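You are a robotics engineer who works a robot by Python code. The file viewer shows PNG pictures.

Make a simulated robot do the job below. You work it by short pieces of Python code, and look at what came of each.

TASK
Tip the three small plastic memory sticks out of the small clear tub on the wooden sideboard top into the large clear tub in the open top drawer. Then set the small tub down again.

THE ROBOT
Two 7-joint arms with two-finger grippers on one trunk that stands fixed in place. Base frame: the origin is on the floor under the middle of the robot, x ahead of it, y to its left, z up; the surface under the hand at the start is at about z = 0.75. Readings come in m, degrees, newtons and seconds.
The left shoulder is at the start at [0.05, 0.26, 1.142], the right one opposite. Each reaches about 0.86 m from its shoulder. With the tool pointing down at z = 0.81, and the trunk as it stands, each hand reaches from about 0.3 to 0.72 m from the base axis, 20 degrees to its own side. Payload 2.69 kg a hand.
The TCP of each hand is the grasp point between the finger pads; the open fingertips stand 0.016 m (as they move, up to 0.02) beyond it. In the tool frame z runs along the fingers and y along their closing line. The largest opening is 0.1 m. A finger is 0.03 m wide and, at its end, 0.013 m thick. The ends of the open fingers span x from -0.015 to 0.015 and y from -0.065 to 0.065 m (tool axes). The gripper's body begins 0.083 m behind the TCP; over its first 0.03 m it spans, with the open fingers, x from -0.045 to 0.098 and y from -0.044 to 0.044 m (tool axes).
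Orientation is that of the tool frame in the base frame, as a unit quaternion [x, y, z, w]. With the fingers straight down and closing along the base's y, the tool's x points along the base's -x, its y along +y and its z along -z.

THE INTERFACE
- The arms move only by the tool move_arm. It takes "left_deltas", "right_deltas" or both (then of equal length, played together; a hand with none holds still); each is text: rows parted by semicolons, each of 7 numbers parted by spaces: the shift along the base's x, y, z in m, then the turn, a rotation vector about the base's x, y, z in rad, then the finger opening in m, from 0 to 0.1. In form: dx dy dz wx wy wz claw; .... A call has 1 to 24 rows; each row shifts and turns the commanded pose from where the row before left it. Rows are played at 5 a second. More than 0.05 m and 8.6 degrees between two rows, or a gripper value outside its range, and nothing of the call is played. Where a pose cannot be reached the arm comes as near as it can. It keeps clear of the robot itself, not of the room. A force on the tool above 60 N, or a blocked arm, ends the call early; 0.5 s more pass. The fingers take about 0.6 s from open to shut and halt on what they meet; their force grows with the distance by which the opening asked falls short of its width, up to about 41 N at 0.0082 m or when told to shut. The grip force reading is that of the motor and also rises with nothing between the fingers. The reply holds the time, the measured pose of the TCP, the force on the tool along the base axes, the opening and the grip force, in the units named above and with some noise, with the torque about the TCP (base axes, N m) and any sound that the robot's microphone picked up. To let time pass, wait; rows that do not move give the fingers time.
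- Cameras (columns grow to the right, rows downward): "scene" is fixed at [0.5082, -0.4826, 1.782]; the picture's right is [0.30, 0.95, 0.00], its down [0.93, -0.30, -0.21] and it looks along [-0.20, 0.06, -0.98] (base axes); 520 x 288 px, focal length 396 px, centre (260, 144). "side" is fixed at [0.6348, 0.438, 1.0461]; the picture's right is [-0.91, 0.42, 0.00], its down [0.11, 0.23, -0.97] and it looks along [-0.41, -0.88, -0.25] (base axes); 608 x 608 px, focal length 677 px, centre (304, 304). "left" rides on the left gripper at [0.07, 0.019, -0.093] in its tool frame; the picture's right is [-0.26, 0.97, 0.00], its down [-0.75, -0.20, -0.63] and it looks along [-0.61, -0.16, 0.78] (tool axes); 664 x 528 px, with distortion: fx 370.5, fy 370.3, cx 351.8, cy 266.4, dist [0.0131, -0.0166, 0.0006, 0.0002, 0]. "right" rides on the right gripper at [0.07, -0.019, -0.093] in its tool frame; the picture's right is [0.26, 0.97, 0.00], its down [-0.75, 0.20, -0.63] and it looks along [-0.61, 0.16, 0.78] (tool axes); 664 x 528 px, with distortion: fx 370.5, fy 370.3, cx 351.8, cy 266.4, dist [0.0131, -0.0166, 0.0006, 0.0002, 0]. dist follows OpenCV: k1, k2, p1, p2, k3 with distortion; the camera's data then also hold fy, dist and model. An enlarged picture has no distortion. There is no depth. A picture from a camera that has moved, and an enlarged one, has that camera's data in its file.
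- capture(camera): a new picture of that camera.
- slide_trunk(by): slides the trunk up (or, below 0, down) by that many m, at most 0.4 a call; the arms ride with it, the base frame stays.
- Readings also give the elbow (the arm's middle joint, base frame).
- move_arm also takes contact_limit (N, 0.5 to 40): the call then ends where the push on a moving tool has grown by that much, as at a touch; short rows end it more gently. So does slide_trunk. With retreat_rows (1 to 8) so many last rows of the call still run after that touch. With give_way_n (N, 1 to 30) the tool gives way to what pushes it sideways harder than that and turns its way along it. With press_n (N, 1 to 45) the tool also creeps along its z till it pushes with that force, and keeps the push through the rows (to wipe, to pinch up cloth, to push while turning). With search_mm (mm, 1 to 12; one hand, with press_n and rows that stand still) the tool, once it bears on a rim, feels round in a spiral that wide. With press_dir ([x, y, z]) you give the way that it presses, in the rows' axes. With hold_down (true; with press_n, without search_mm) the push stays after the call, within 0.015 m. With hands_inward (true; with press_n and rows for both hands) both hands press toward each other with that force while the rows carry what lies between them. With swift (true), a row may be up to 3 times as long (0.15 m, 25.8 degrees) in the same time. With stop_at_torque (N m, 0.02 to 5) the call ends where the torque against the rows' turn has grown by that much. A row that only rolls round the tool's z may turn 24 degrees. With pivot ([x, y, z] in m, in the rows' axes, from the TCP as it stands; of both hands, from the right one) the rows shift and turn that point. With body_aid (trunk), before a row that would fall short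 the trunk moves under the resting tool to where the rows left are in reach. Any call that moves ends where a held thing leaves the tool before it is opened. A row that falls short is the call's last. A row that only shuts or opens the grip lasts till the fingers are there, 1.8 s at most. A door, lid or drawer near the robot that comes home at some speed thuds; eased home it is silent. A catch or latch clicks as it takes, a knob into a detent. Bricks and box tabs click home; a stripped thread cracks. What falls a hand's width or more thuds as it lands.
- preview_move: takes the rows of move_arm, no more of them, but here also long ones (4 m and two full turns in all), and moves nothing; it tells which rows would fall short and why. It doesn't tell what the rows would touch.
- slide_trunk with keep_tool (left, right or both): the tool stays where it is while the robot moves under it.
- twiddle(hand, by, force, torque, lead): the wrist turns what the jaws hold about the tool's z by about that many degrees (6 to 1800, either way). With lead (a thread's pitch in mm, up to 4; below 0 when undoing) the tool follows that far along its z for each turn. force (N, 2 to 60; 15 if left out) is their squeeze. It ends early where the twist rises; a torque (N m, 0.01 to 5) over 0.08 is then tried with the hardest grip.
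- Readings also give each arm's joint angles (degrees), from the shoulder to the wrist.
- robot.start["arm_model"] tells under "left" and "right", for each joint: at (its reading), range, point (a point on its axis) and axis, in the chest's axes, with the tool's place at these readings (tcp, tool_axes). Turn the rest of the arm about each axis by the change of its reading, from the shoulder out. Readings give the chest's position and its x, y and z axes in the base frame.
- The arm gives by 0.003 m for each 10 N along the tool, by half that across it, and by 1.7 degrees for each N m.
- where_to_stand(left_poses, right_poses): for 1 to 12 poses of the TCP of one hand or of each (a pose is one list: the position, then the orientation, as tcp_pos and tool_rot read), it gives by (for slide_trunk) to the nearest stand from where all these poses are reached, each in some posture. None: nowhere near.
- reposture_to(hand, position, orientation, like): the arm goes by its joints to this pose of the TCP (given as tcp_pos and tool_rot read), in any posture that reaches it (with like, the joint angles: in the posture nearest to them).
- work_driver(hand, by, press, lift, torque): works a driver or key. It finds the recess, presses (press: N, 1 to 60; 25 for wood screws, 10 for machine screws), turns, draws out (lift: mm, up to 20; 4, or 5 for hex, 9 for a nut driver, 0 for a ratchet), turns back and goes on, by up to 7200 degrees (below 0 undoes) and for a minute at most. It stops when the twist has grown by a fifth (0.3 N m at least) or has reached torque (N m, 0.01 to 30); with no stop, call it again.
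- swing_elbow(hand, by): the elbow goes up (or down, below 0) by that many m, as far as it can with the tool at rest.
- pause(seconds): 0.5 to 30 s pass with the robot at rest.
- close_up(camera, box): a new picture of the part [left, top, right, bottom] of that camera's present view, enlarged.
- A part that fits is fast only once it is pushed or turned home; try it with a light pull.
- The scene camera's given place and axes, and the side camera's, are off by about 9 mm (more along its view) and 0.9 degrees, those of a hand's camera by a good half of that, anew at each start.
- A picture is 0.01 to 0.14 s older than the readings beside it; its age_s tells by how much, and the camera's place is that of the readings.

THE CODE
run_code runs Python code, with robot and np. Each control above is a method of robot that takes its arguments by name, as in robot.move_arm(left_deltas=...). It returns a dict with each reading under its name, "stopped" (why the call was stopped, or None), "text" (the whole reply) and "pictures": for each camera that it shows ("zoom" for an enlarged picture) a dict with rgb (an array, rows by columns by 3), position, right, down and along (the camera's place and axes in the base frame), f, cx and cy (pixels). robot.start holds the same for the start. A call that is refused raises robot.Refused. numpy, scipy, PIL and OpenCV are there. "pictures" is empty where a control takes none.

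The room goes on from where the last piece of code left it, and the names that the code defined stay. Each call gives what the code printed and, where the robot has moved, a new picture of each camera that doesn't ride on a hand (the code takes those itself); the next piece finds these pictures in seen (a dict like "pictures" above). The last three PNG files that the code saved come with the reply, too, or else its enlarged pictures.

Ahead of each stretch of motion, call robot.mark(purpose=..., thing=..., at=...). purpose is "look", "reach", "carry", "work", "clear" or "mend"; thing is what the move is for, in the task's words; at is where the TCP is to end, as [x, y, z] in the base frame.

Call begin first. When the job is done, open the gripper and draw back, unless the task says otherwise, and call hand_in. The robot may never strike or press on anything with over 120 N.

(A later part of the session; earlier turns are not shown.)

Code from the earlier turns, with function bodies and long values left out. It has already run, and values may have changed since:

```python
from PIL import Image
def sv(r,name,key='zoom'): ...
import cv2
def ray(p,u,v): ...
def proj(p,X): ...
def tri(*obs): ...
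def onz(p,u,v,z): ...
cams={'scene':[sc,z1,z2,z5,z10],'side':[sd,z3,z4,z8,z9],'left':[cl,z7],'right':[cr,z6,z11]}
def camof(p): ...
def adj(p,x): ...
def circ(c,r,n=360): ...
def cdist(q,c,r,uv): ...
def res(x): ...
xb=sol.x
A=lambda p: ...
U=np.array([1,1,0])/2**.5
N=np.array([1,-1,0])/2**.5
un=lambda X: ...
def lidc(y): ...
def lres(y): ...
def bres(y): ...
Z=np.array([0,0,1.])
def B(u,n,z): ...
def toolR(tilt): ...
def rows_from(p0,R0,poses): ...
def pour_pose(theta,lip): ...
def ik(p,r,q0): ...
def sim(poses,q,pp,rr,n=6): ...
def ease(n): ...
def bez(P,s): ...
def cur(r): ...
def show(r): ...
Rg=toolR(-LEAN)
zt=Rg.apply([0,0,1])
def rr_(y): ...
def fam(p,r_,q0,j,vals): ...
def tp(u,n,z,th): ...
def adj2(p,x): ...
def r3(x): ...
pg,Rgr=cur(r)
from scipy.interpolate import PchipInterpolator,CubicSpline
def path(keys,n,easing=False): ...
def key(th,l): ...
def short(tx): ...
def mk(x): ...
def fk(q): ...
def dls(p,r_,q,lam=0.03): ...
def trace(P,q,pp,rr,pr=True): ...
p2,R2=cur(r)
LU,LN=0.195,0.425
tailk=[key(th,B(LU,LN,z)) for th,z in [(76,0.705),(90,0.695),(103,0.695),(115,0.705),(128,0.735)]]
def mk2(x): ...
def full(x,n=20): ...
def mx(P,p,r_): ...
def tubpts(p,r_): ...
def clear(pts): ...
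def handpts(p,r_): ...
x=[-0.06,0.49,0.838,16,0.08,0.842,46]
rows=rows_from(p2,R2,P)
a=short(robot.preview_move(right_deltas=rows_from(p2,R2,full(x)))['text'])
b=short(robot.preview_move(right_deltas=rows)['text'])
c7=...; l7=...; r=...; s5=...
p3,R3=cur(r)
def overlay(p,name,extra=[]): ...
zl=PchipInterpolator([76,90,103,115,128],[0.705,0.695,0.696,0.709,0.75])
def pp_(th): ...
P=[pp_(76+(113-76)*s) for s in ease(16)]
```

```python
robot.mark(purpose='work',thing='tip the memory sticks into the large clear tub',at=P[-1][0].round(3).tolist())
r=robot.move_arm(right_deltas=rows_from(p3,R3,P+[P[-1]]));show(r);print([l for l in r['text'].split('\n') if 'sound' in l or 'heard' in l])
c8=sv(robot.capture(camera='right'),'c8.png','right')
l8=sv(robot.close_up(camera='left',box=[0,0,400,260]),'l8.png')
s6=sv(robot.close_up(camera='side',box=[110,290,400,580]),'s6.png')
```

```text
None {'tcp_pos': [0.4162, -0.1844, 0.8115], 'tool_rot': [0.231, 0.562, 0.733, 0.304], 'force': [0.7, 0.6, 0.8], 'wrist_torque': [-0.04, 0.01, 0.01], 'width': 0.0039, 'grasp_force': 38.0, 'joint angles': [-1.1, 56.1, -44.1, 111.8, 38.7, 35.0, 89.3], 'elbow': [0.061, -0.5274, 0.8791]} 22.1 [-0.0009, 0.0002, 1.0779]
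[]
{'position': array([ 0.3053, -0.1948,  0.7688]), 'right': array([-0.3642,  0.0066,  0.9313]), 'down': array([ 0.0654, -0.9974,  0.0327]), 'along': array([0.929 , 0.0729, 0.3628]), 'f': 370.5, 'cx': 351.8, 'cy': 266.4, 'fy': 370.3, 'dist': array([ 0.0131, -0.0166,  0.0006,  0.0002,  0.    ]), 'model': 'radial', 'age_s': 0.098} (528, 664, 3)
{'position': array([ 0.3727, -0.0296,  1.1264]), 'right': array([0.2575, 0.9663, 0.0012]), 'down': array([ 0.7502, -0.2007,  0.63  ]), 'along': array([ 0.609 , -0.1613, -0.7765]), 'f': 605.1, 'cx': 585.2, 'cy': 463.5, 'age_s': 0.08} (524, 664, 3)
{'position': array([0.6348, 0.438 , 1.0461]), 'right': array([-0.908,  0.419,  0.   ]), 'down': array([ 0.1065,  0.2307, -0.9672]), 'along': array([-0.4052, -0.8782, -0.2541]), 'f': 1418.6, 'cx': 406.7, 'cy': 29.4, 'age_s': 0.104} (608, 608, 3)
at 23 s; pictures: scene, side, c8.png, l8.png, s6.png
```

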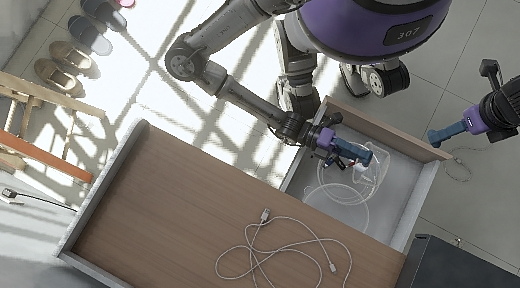

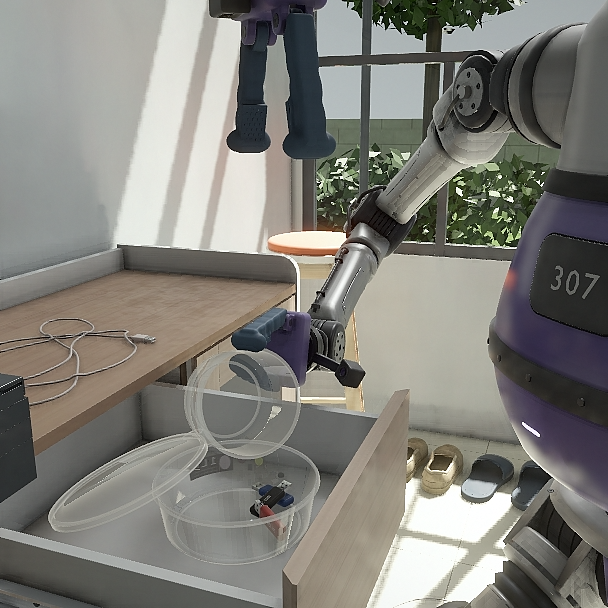

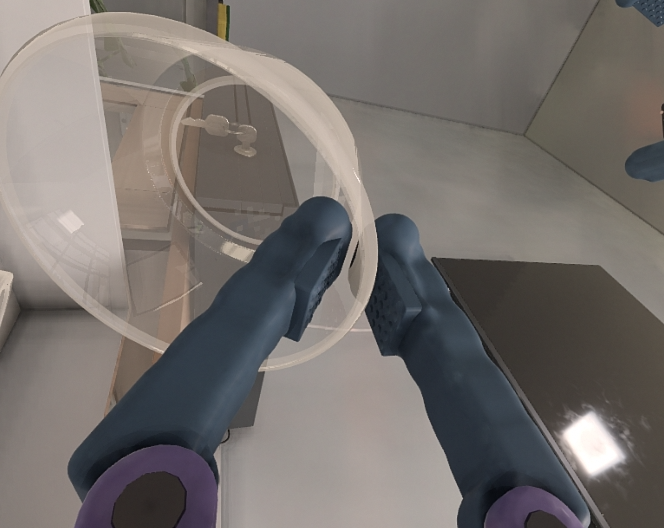

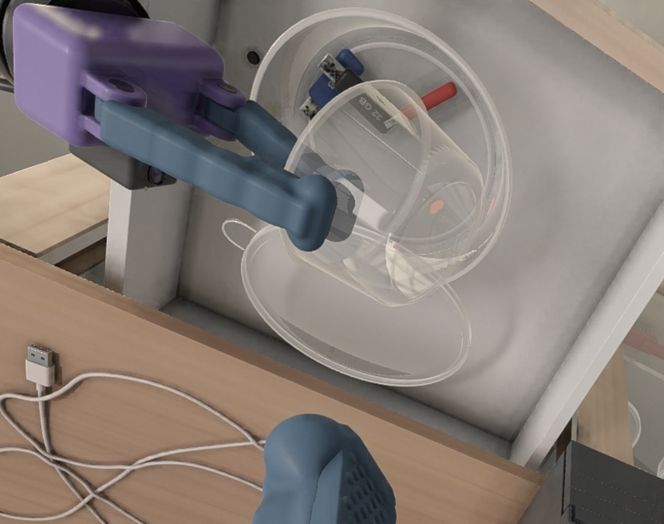

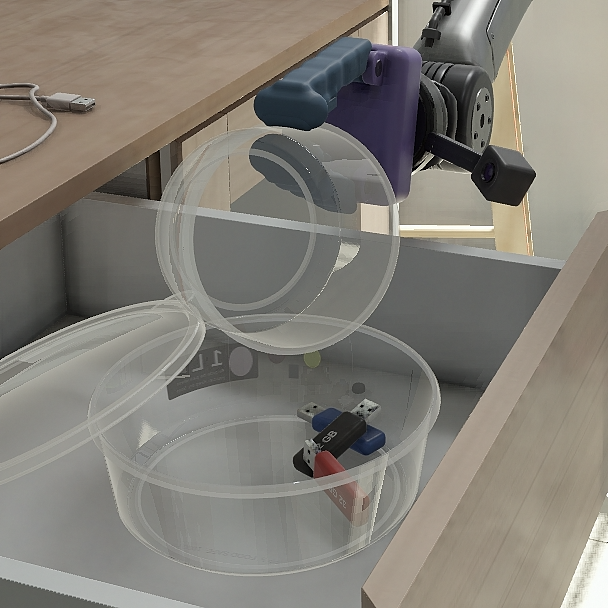

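```python
p4,R4=cur(r);ug,ng,zg=un(pg)
def back(v):
    return [[*un(p4),113]]+v+[[-0.225,0.805,0.84,0],[ug,ng,zg+0.012,0]]
V={'a':[[0.14,0.44,0.85,88],[0.04,0.50,0.875,48],[-0.12,0.67,0.87,10]],
   'b':[[0.13,0.45,0.85,90],[0.03,0.55,0.885,52],[-0.11,0.69,0.875,15]],
   'c':[[0.15,0.435,0.85,85],[0.06,0.47,0.87,42],[-0.11,0.64,0.865,6]]}
for k,v in V.items():
    P=path(back(v),24,easing=True)
    c1_=[clear(np.vstack([tubpts(p,r_),handpts(p,r_)])) for p,r_,w in P[:-4]]
    print(k,short(robot.preview_move(right_deltas=rows_from(p4,R4,P))['text']),short(robot.preview_move(right_deltas=rows_from(p4,R4,P[:-1]+[(pg-0.003*Z,Rg,0)]))['text']),mx(P,p4,R4),{k:min(c[k] for c in c1_) for k in c1_[0]})
q=trace(path(back(V['a']),24,easing=True),np.array(r['right_joint angles']),p4,R4)
```

```text
a OK row 24  joint 1 at its end  0.004 0.0 [0.047 9.409] {'top': 0.038, 'sideR': 0.026, 'front': 0.019, 'big': 0.037, 'lid': 0.038}
b row 14, 15, 16  joint 2, 7 at its end  0.02 4.0 row 14, 15, 16  joint 2, 7 at its end  0.02 4.0 [0.042 8.481] {'top': 0.033, 'sideR': 0.026, 'front': 0.019, 'big': 0.037, 'lid': 0.038}
c OK OK [ 0.053 10.683] {'top': 0.048, 'sideR': 0.026, 'front': 0.019, 'big': 0.037, 'lid': 0.038}
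1 [ -1.  57. -44. 113.  39.  34.  89.] 0.0 [0.164 0.425 0.813] [ 0.06 -0.53  0.88]
2 [ -2.  58. -42. 115.  41.  31.  89.] 0.0 [0.162 0.426 0.817] [ 0.06 -0.53  0.89]
3 [ -3.  61. -40. 118.  44.  26.  87.] 0.0 [0.16  0.428 0.824] [ 0.05 -0.54  0.9 ]
4 [ -6.  64. -35. 123.  49.  19.  86.] 0.0 [0.155 0.43  0.833] [ 0.05 -0.55  0.92]
5 [-10.  67. -28. 127.  54.  10.  84.] 0.0 [0.149 0.435 0.842] [ 0.04 -0.56  0.94]
6 [-15.  69. -18. 131.  59.  -1.  83.] 0.0 [0.139 0.44  0.85 ] [ 0.04 -0.57  0.95]
7 [-21.  73.  -7. 134.  61. -10.  88.] 0.0 [0.125 0.448 0.858] [ 0.03 -0.58  0.98]
8 [-37.  81.  13. 137.  67. -17.  90.] 0.0 [0.105 0.46  0.865] [ 0.04 -0.59  1.03]
9 [-43.  77.  29. 137.  80. -34.  81.] 0.0 [0.08  0.474 0.871] [ 0.02 -0.58  1.02]
10 [-44.  76.  37. 135.  86. -49.  78.] 0.0 [0.052 0.492 0.875] [ 0.01 -0.58  1.02]
11 [-44.  77.  42. 132.  89. -60.  76.] 0.0 [0.024 0.513 0.875] [ 0.02 -0.58  1.02]
12 [-44.  79.  45. 127.  91. -70.  73.] 0.0 [-0.006  0.54   0.874] [ 0.02 -0.59  1.03]
13 [-44.  81.  47. 120.  92. -78.  69.] 0.0 [-0.036  0.573  0.874] [ 0.03 -0.59  1.04]
14 [-45.  84.  47. 113.  92. -84.  64.] 0.0 [-0.067  0.608  0.873] [ 0.05 -0.59  1.05]
15 [-45.  87.  47. 105.  91. -87.  58.] 0.0 [-0.097  0.643  0.871] [ 0.06 -0.59  1.07]
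16 [-46.  89.  46.  97.  90. -89.  52.] 0.0 [-0.126  0.677  0.87 ] [ 0.07 -0.59  1.07]
17 [-47.  93.  44.  88.  90. -89.  45.] 0.0 [-0.154  0.712  0.866] [ 0.08 -0.59  1.09]
18 [-50.  97.  43.  79.  92. -86.  39.] 0.0 [-0.181  0.746  0.86 ] [ 0.1  -0.59  1.1 ]
19 [-54. 101.  41.  69.  95. -83.  33.] 0.0 [-0.203  0.775  0.852] [ 0.12 -0.58  1.11]
20 [-59. 105.  41.  61.  99. -81.  27.] 0.0 [-0.219  0.796  0.844] [ 0.14 -0.58  1.11]
21 [-64. 107.  41.  54. 103. -78.  22.] 0.0 [-0.23   0.812  0.834] [ 0.16 -0.57  1.11]
22 [-66. 111.  34.  49. 111. -74.  19.] 0.0 [-0.236  0.821  0.82 ] [ 0.17 -0.56  1.11]
23 [-66. 115.  23.  46. 122. -70.  15.] 0.0 [-0.24   0.827  0.81 ] [ 0.19 -0.56  1.12]
24 [-66. 117.  18.  45. 128. -68.  13.] 0.0 [-0.241  0.828  0.807] [ 0.2  -0.55  1.12]
at 23 s; pictures: scene, side
```

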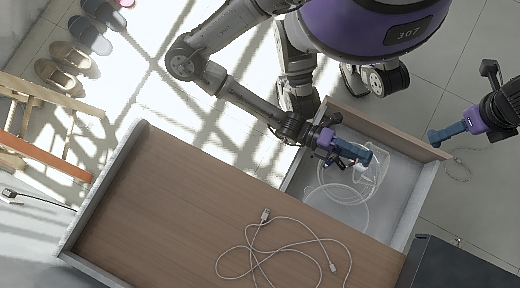

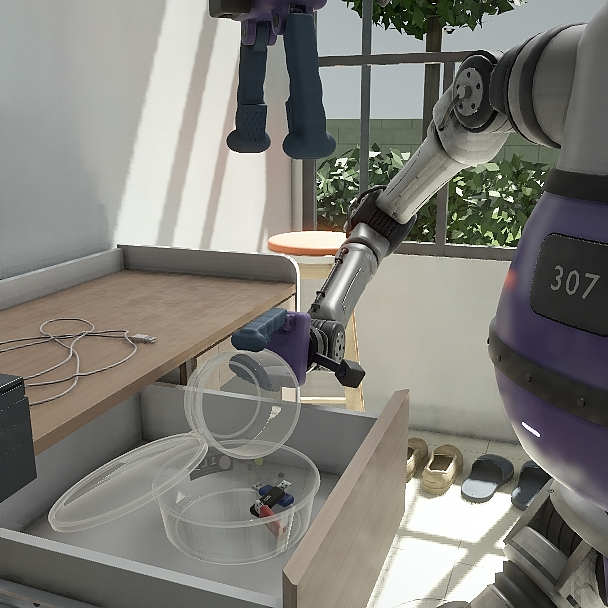

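```python
def trap(n,a=4,b=6):
    v=np.minimum(1,np.minimum((np.arange(n)+1)/(a+1),(n-np.arange(n))/(b+1)));return np.cumsum(v)/v.sum()
def path2(keys,s):
    K=np.array(keys,float)
    d=np.r_[0,np.cumsum(np.sqrt((np.diff(K[:,:3],axis=0)**2).sum(1)+(np.diff(K[:,3])*0.0045)**2))]
    return [tp(*k) for k in PchipInterpolator(d,K)(s*d[-1])]
ue,ne=ug+0.003,ng-0.006
keys=[[*un(p4),113]]+V['c']+[[-0.222,0.80,0.838,0],[ue,ne,zg+0.010,0]]
P=path2(keys,trap(24,3,6));m=mx(P,p4,R4)
a=short(robot.preview_move(right_deltas=rows_from(p4,R4,P))['text']);b=short(robot.preview_move(right_deltas=rows_from(p4,R4,P[:-1]+[(B(ue,ne,zg-0.004),Rg,0)]))['text'])
c1_=[clear(np.vstack([tubpts(p,r_),handpts(p,r_)])) for p,r_,w in P[:-3]]
print(a,b,m,{k:min(c[k] for c in c1_) for k in c1_[0]})
if a==b=='OK' and m[0]<0.05 and m[1]<8.55:
    robot.mark(purpose='carry',thing='small clear tub',at=B(ue,ne,zg).round(3).tolist())
    r=robot.move_arm(right_deltas=rows_from(p4,R4,P));show(r);print(P[-1][0])
    c9=sv(robot.capture(camera='right'),'c9.png','right')
    s7=sv(robot.close_up(camera='side',box=[105,190,215,300]),'s7.png')
```

```text
OK OK [0.048 9.601] {'top': 0.04, 'sideR': 0.034, 'front': 0.022, 'big': 0.038, 'lid': 0.039}
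at 23 s; pictures: scene, side
```

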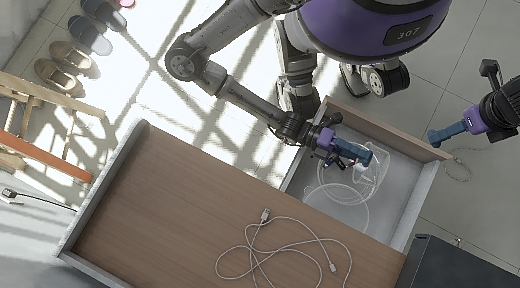

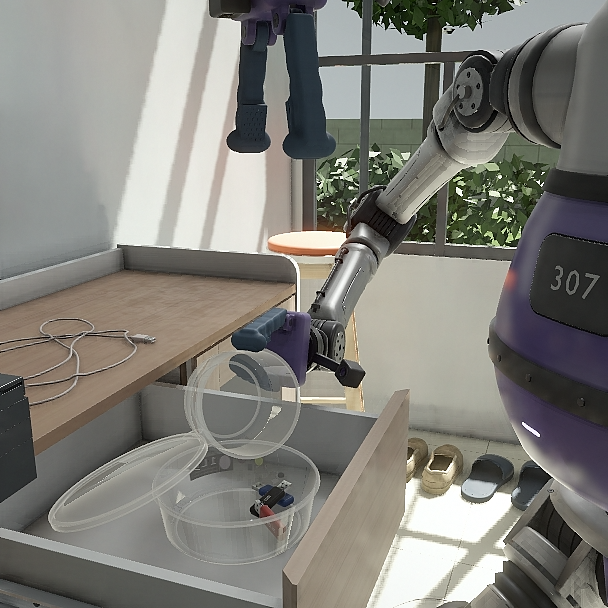

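```python
def path3(keys,s):
    K=np.array(keys,float)
    d=np.r_[0,np.cumsum(np.sqrt((np.diff(K[:,:3],axis=0)**2).sum(1)+(np.diff(K[:,3])*0.0045)**2))]
    F=PchipInterpolator(d,K);t=np.linspace(0,d[-1],800);D=np.diff(F(t),axis=0)
    c=np.r_[0,np.cumsum(((np.linalg.norm(D[:,:3],axis=1)/0.05)**4+(abs(D[:,3])/8.6)**4)**.25)]
    return [tp(*k) for k in F(np.interp(s*c[-1],c,t))]
P=path3(keys,trap(24,3,5));m=mx(P,p4,R4)
a=short(robot.preview_move(right_deltas=rows_from(p4,R4,P))['text']);b=short(robot.preview_move(right_deltas=rows_from(p4,R4,P[:-1]+[(B(ue,ne,zg-0.004),Rg,0)]))['text'])
print(a,b,m)
if a==b=='OK' and m[0]<0.05 and m[1]<8.55:
    robot.mark(purpose='carry',thing='small clear tub',at=B(ue,ne,zg).round(3).tolist())
    r=robot.move_arm(right_deltas=rows_from(p4,R4,P));show(r);print(P[-1][0])
    c9=sv(robot.capture(camera='right'),'c9.png','right')
    s7=sv(robot.close_up(camera='side',box=[105,190,215,300]),'s7.png')
```

```text
OK OK [0.047 8.075]
None {'tcp_pos': [0.4144, -0.75, 0.8054], 'tool_rot': [0.383, 0.921, -0.064, -0.027], 'force': [0.6, -0.4, -0.4], 'wrist_torque': [0.01, -0.01, -0.02], 'width': 0.0039, 'grasp_force': 38.3, 'joint angles': [-66.0, 114.3, 24.5, 47.6, 120.8, -69.2, 16.3], 'elbow': [0.1875, -0.5582, 1.1201]} 27.8 [-0.0001, 0.0006, 1.08]
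[ 0.41309178 -0.74995745  0.805     ]
{'position': array([ 0.3615, -0.7042,  0.8992]), 'right': array([ 0.4967,  0.8579, -0.1315]), 'down': array([ 0.7308, -0.3316,  0.5967]), 'along': array([ 0.4682, -0.3924, -0.7916]), 'f': 370.5, 'cx': 351.8, 'cy': 266.4, 'fy': 370.3, 'dist': array([ 0.0131, -0.0166,  0.0006,  0.0002,  0.    ]), 'model': 'radial', 'age_s': 0.079} (528, 664, 3)
{'position': array([0.6348, 0.438 , 1.0461]), 'right': array([-0.908,  0.419,  0.   ]), 'down': array([ 0.1065,  0.2307, -0.9672]), 'along': array([-0.4052, -0.8782, -0.2541]), 'f': 3739.9, 'cx': 1099.9, 'cy': 630.1, 'age_s': 0.1} (608, 608, 3)
at 28 s; pictures: scene, side, c9.png, s7.png
```

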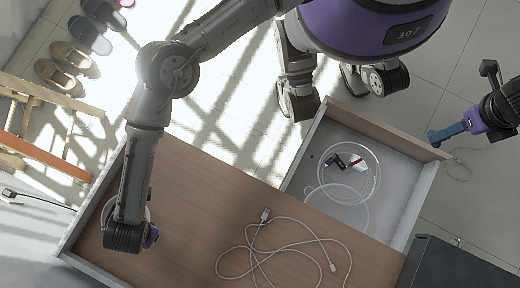

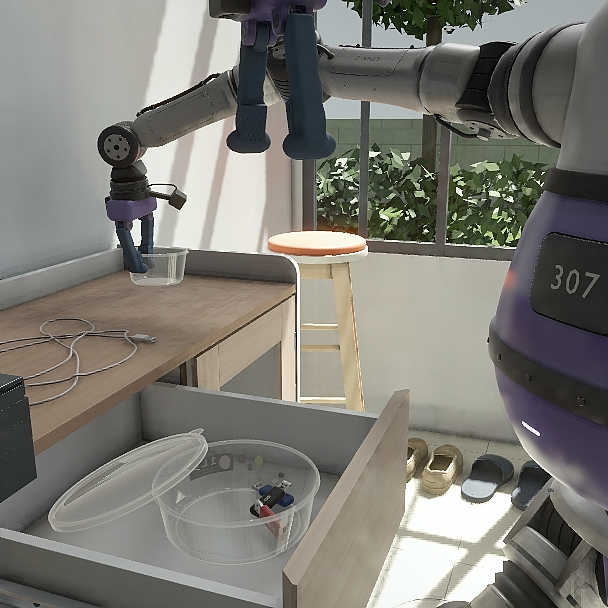

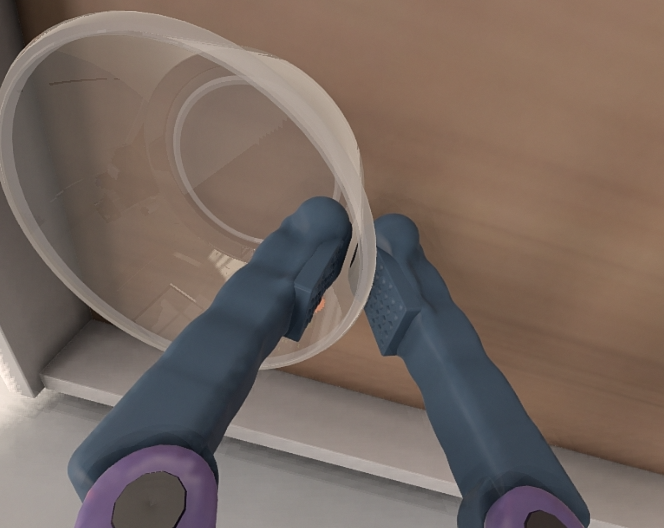

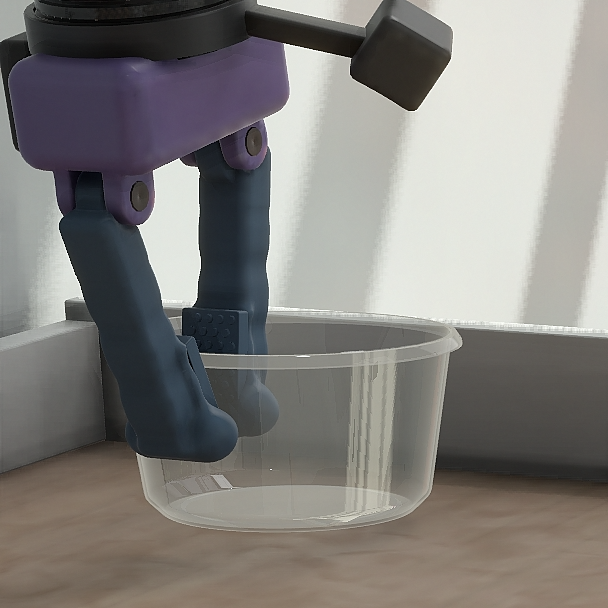

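```python
rows='; '.join(['0 0 -0.004 0 0 0 0','0 0 -0.003 0 0 0 0','0 0 -0.002 0 0 0 0','0 0 -0.002 0 0 0 0'])
print(short(robot.preview_move(right_deltas=rows)['text']))
r=robot.move_arm(right_deltas=rows,contact_limit=3);show(r)
s8=sv(robot.close_up(camera='side',box=[105,190,215,300]),'s8.png')
```

```text
OK
stopped in row 4 (right hand): the force on the tool changed by as much as was asked; the commanded pose now lies on the row's line, as far along as the tool got {'tcp_pos': [0.414, -0.7494, 0.7963], 'tool_rot': [0.383, 0.921, -0.065, -0.027], 'force': [0.1, 0.3, 0.8], 'wrist_torque': [-0.05, 0.0, -0.02], 'width': 0.0045, 'grasp_force': 38.9, 'joint angles': [-67.3, 115.5, 22.0, 47.0, 124.3, -67.2, 15.4], 'elbow': [0.1959, -0.5564, 1.1233]} 29.4 [-0.0003, 0.0001, 1.0803]
{'position': array([0.6348, 0.438 , 1.0461]), 'right': array([-0.908,  0.419,  0.   ]), 'down': array([ 0.1065,  0.2307, -0.9672]), 'along': array([-0.4052, -0.8782, -0.2541]), 'f': 3739.9, 'cx': 1099.9, 'cy': 630.1, 'age_s': 0.09} (608, 608, 3)
at 29 s; pictures: scene, side, s8.png
```

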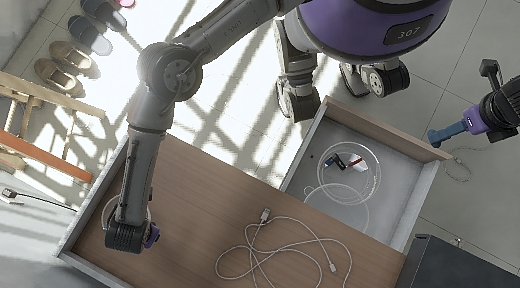

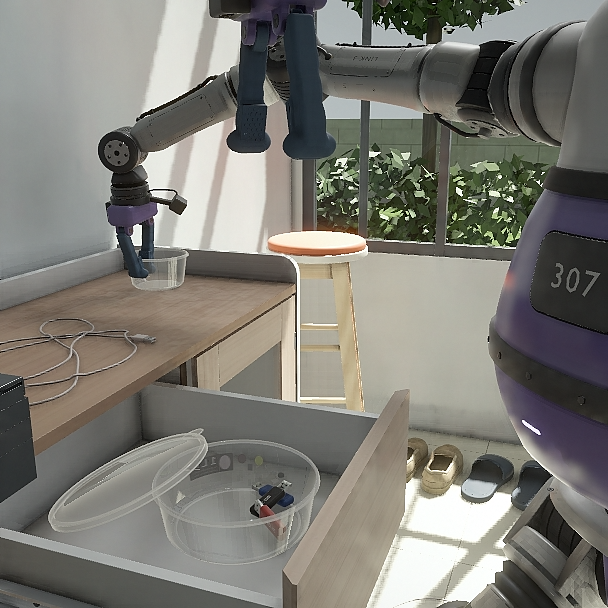

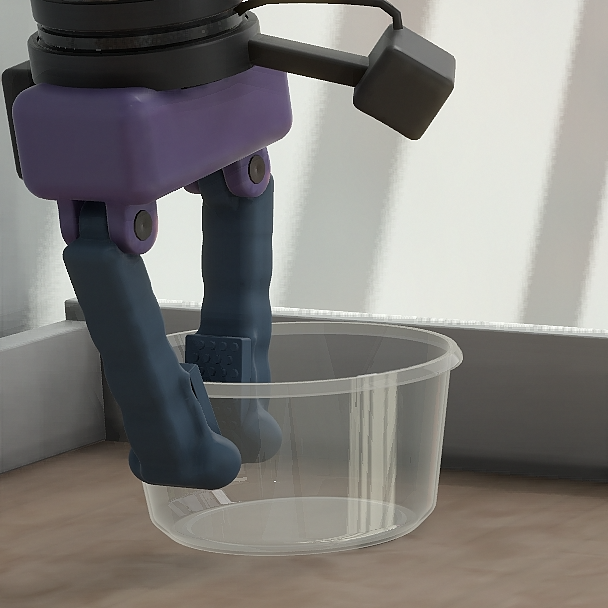

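```python
p5,R5=cur(r);end=p5-0.16*zt-0.07*N+0.02*U
P=[(p5,R5,0.02),(p5,R5,0.04),(p5,R5,0.04)]+[(bez([p5,p5-0.09*zt,p5-0.13*zt,end],s),R5,0.04+0.05*max(0,(s-0.45)/0.55)) for s in ease(10)]
rows=rows_from(p5,R5,P);a=short(robot.preview_move(right_deltas=rows)['text']);print(a,mx(P,p5,R5))
if a=='OK':
    robot.mark(purpose='clear',thing='small clear tub',at=end.round(3).tolist())
    r=robot.move_arm(right_deltas=rows);show(r)
    s9=sv(robot.close_up(camera='side',box=[100,220,220,320]),'s9.png')
    s10=sv(robot.close_up(camera='side',box=[30,370,350,608]),'s10.png')
    s11=sv(robot.close_up(camera='scene',box=[295,130,405,245]),'s11.png')
```

```text
OK [0.028 0.   ]
None {'tcp_pos': [0.3938, -0.6692, 0.9567], 'tool_rot': [0.382, 0.921, -0.067, -0.025], 'force': [-0.6, -0.3, -0.5], 'wrist_torque': [0.03, -0.03, 0.02], 'width': 0.0912, 'grasp_force': 2.0, 'joint angles': [-16.9, 113.3, 2.6, 75.6, 108.6, -85.7, 33.5], 'elbow': [0.1064, -0.56, 1.1972]} 33.2 [0.0002, 0.0009, 1.0781]
{'position': array([0.6348, 0.438 , 1.0461]), 'right': array([-0.908,  0.419,  0.   ]), 'down': array([ 0.1065,  0.2307, -0.9672]), 'along': array([-0.4052, -0.8782, -0.2541]), 'f': 3428.3, 'cx': 1033.6, 'cy': 476.3, 'age_s': 0.107} (608, 608, 3)
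{'position': array([0.6348, 0.438 , 1.0461]), 'right': array([-0.908,  0.419,  0.   ]), 'down': array([ 0.1065,  0.2307, -0.9672]), 'along': array([-0.4052, -0.8782, -0.2541]), 'f': 1285.6, 'cx': 520.6, 'cy': 30.4, 'age_s': 0.107} (608, 608, 3)
{'position': array([ 0.5082, -0.4826,  1.782 ]), 'right': array([0.3047, 0.9524, 0.    ]), 'down': array([ 0.931 , -0.2978, -0.2109]), 'along': array([-0.2009,  0.0643, -0.9775]), 'f': 990.8, 'cx': 34.6, 'cy': 35.1, 'age_s': 0.08} (288, 520, 3)
at 33 s; pictures: scene, side, s9.png, s10.png, s11.png
```

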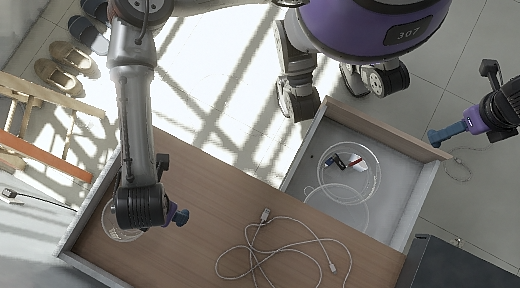

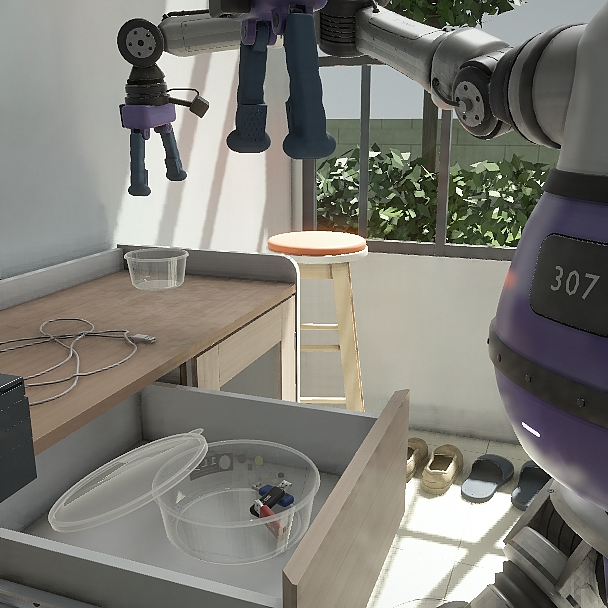

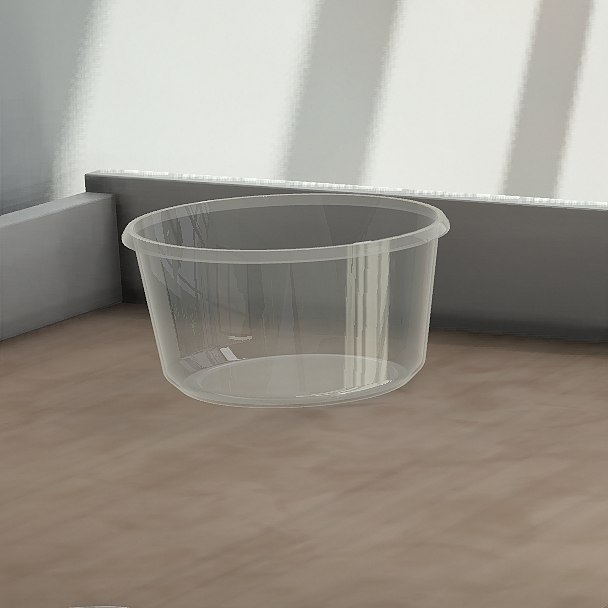

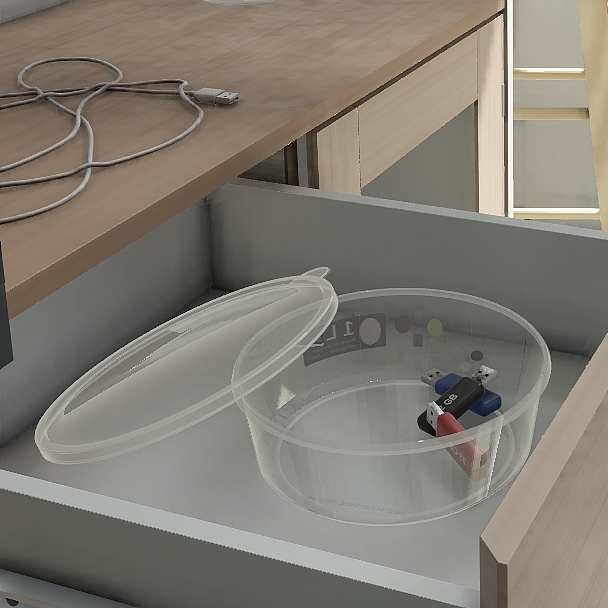

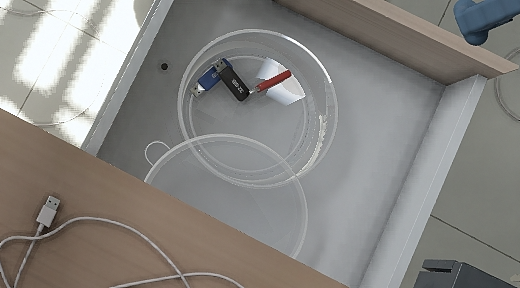

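Request:
hand_in()

```text
Handed in.
```

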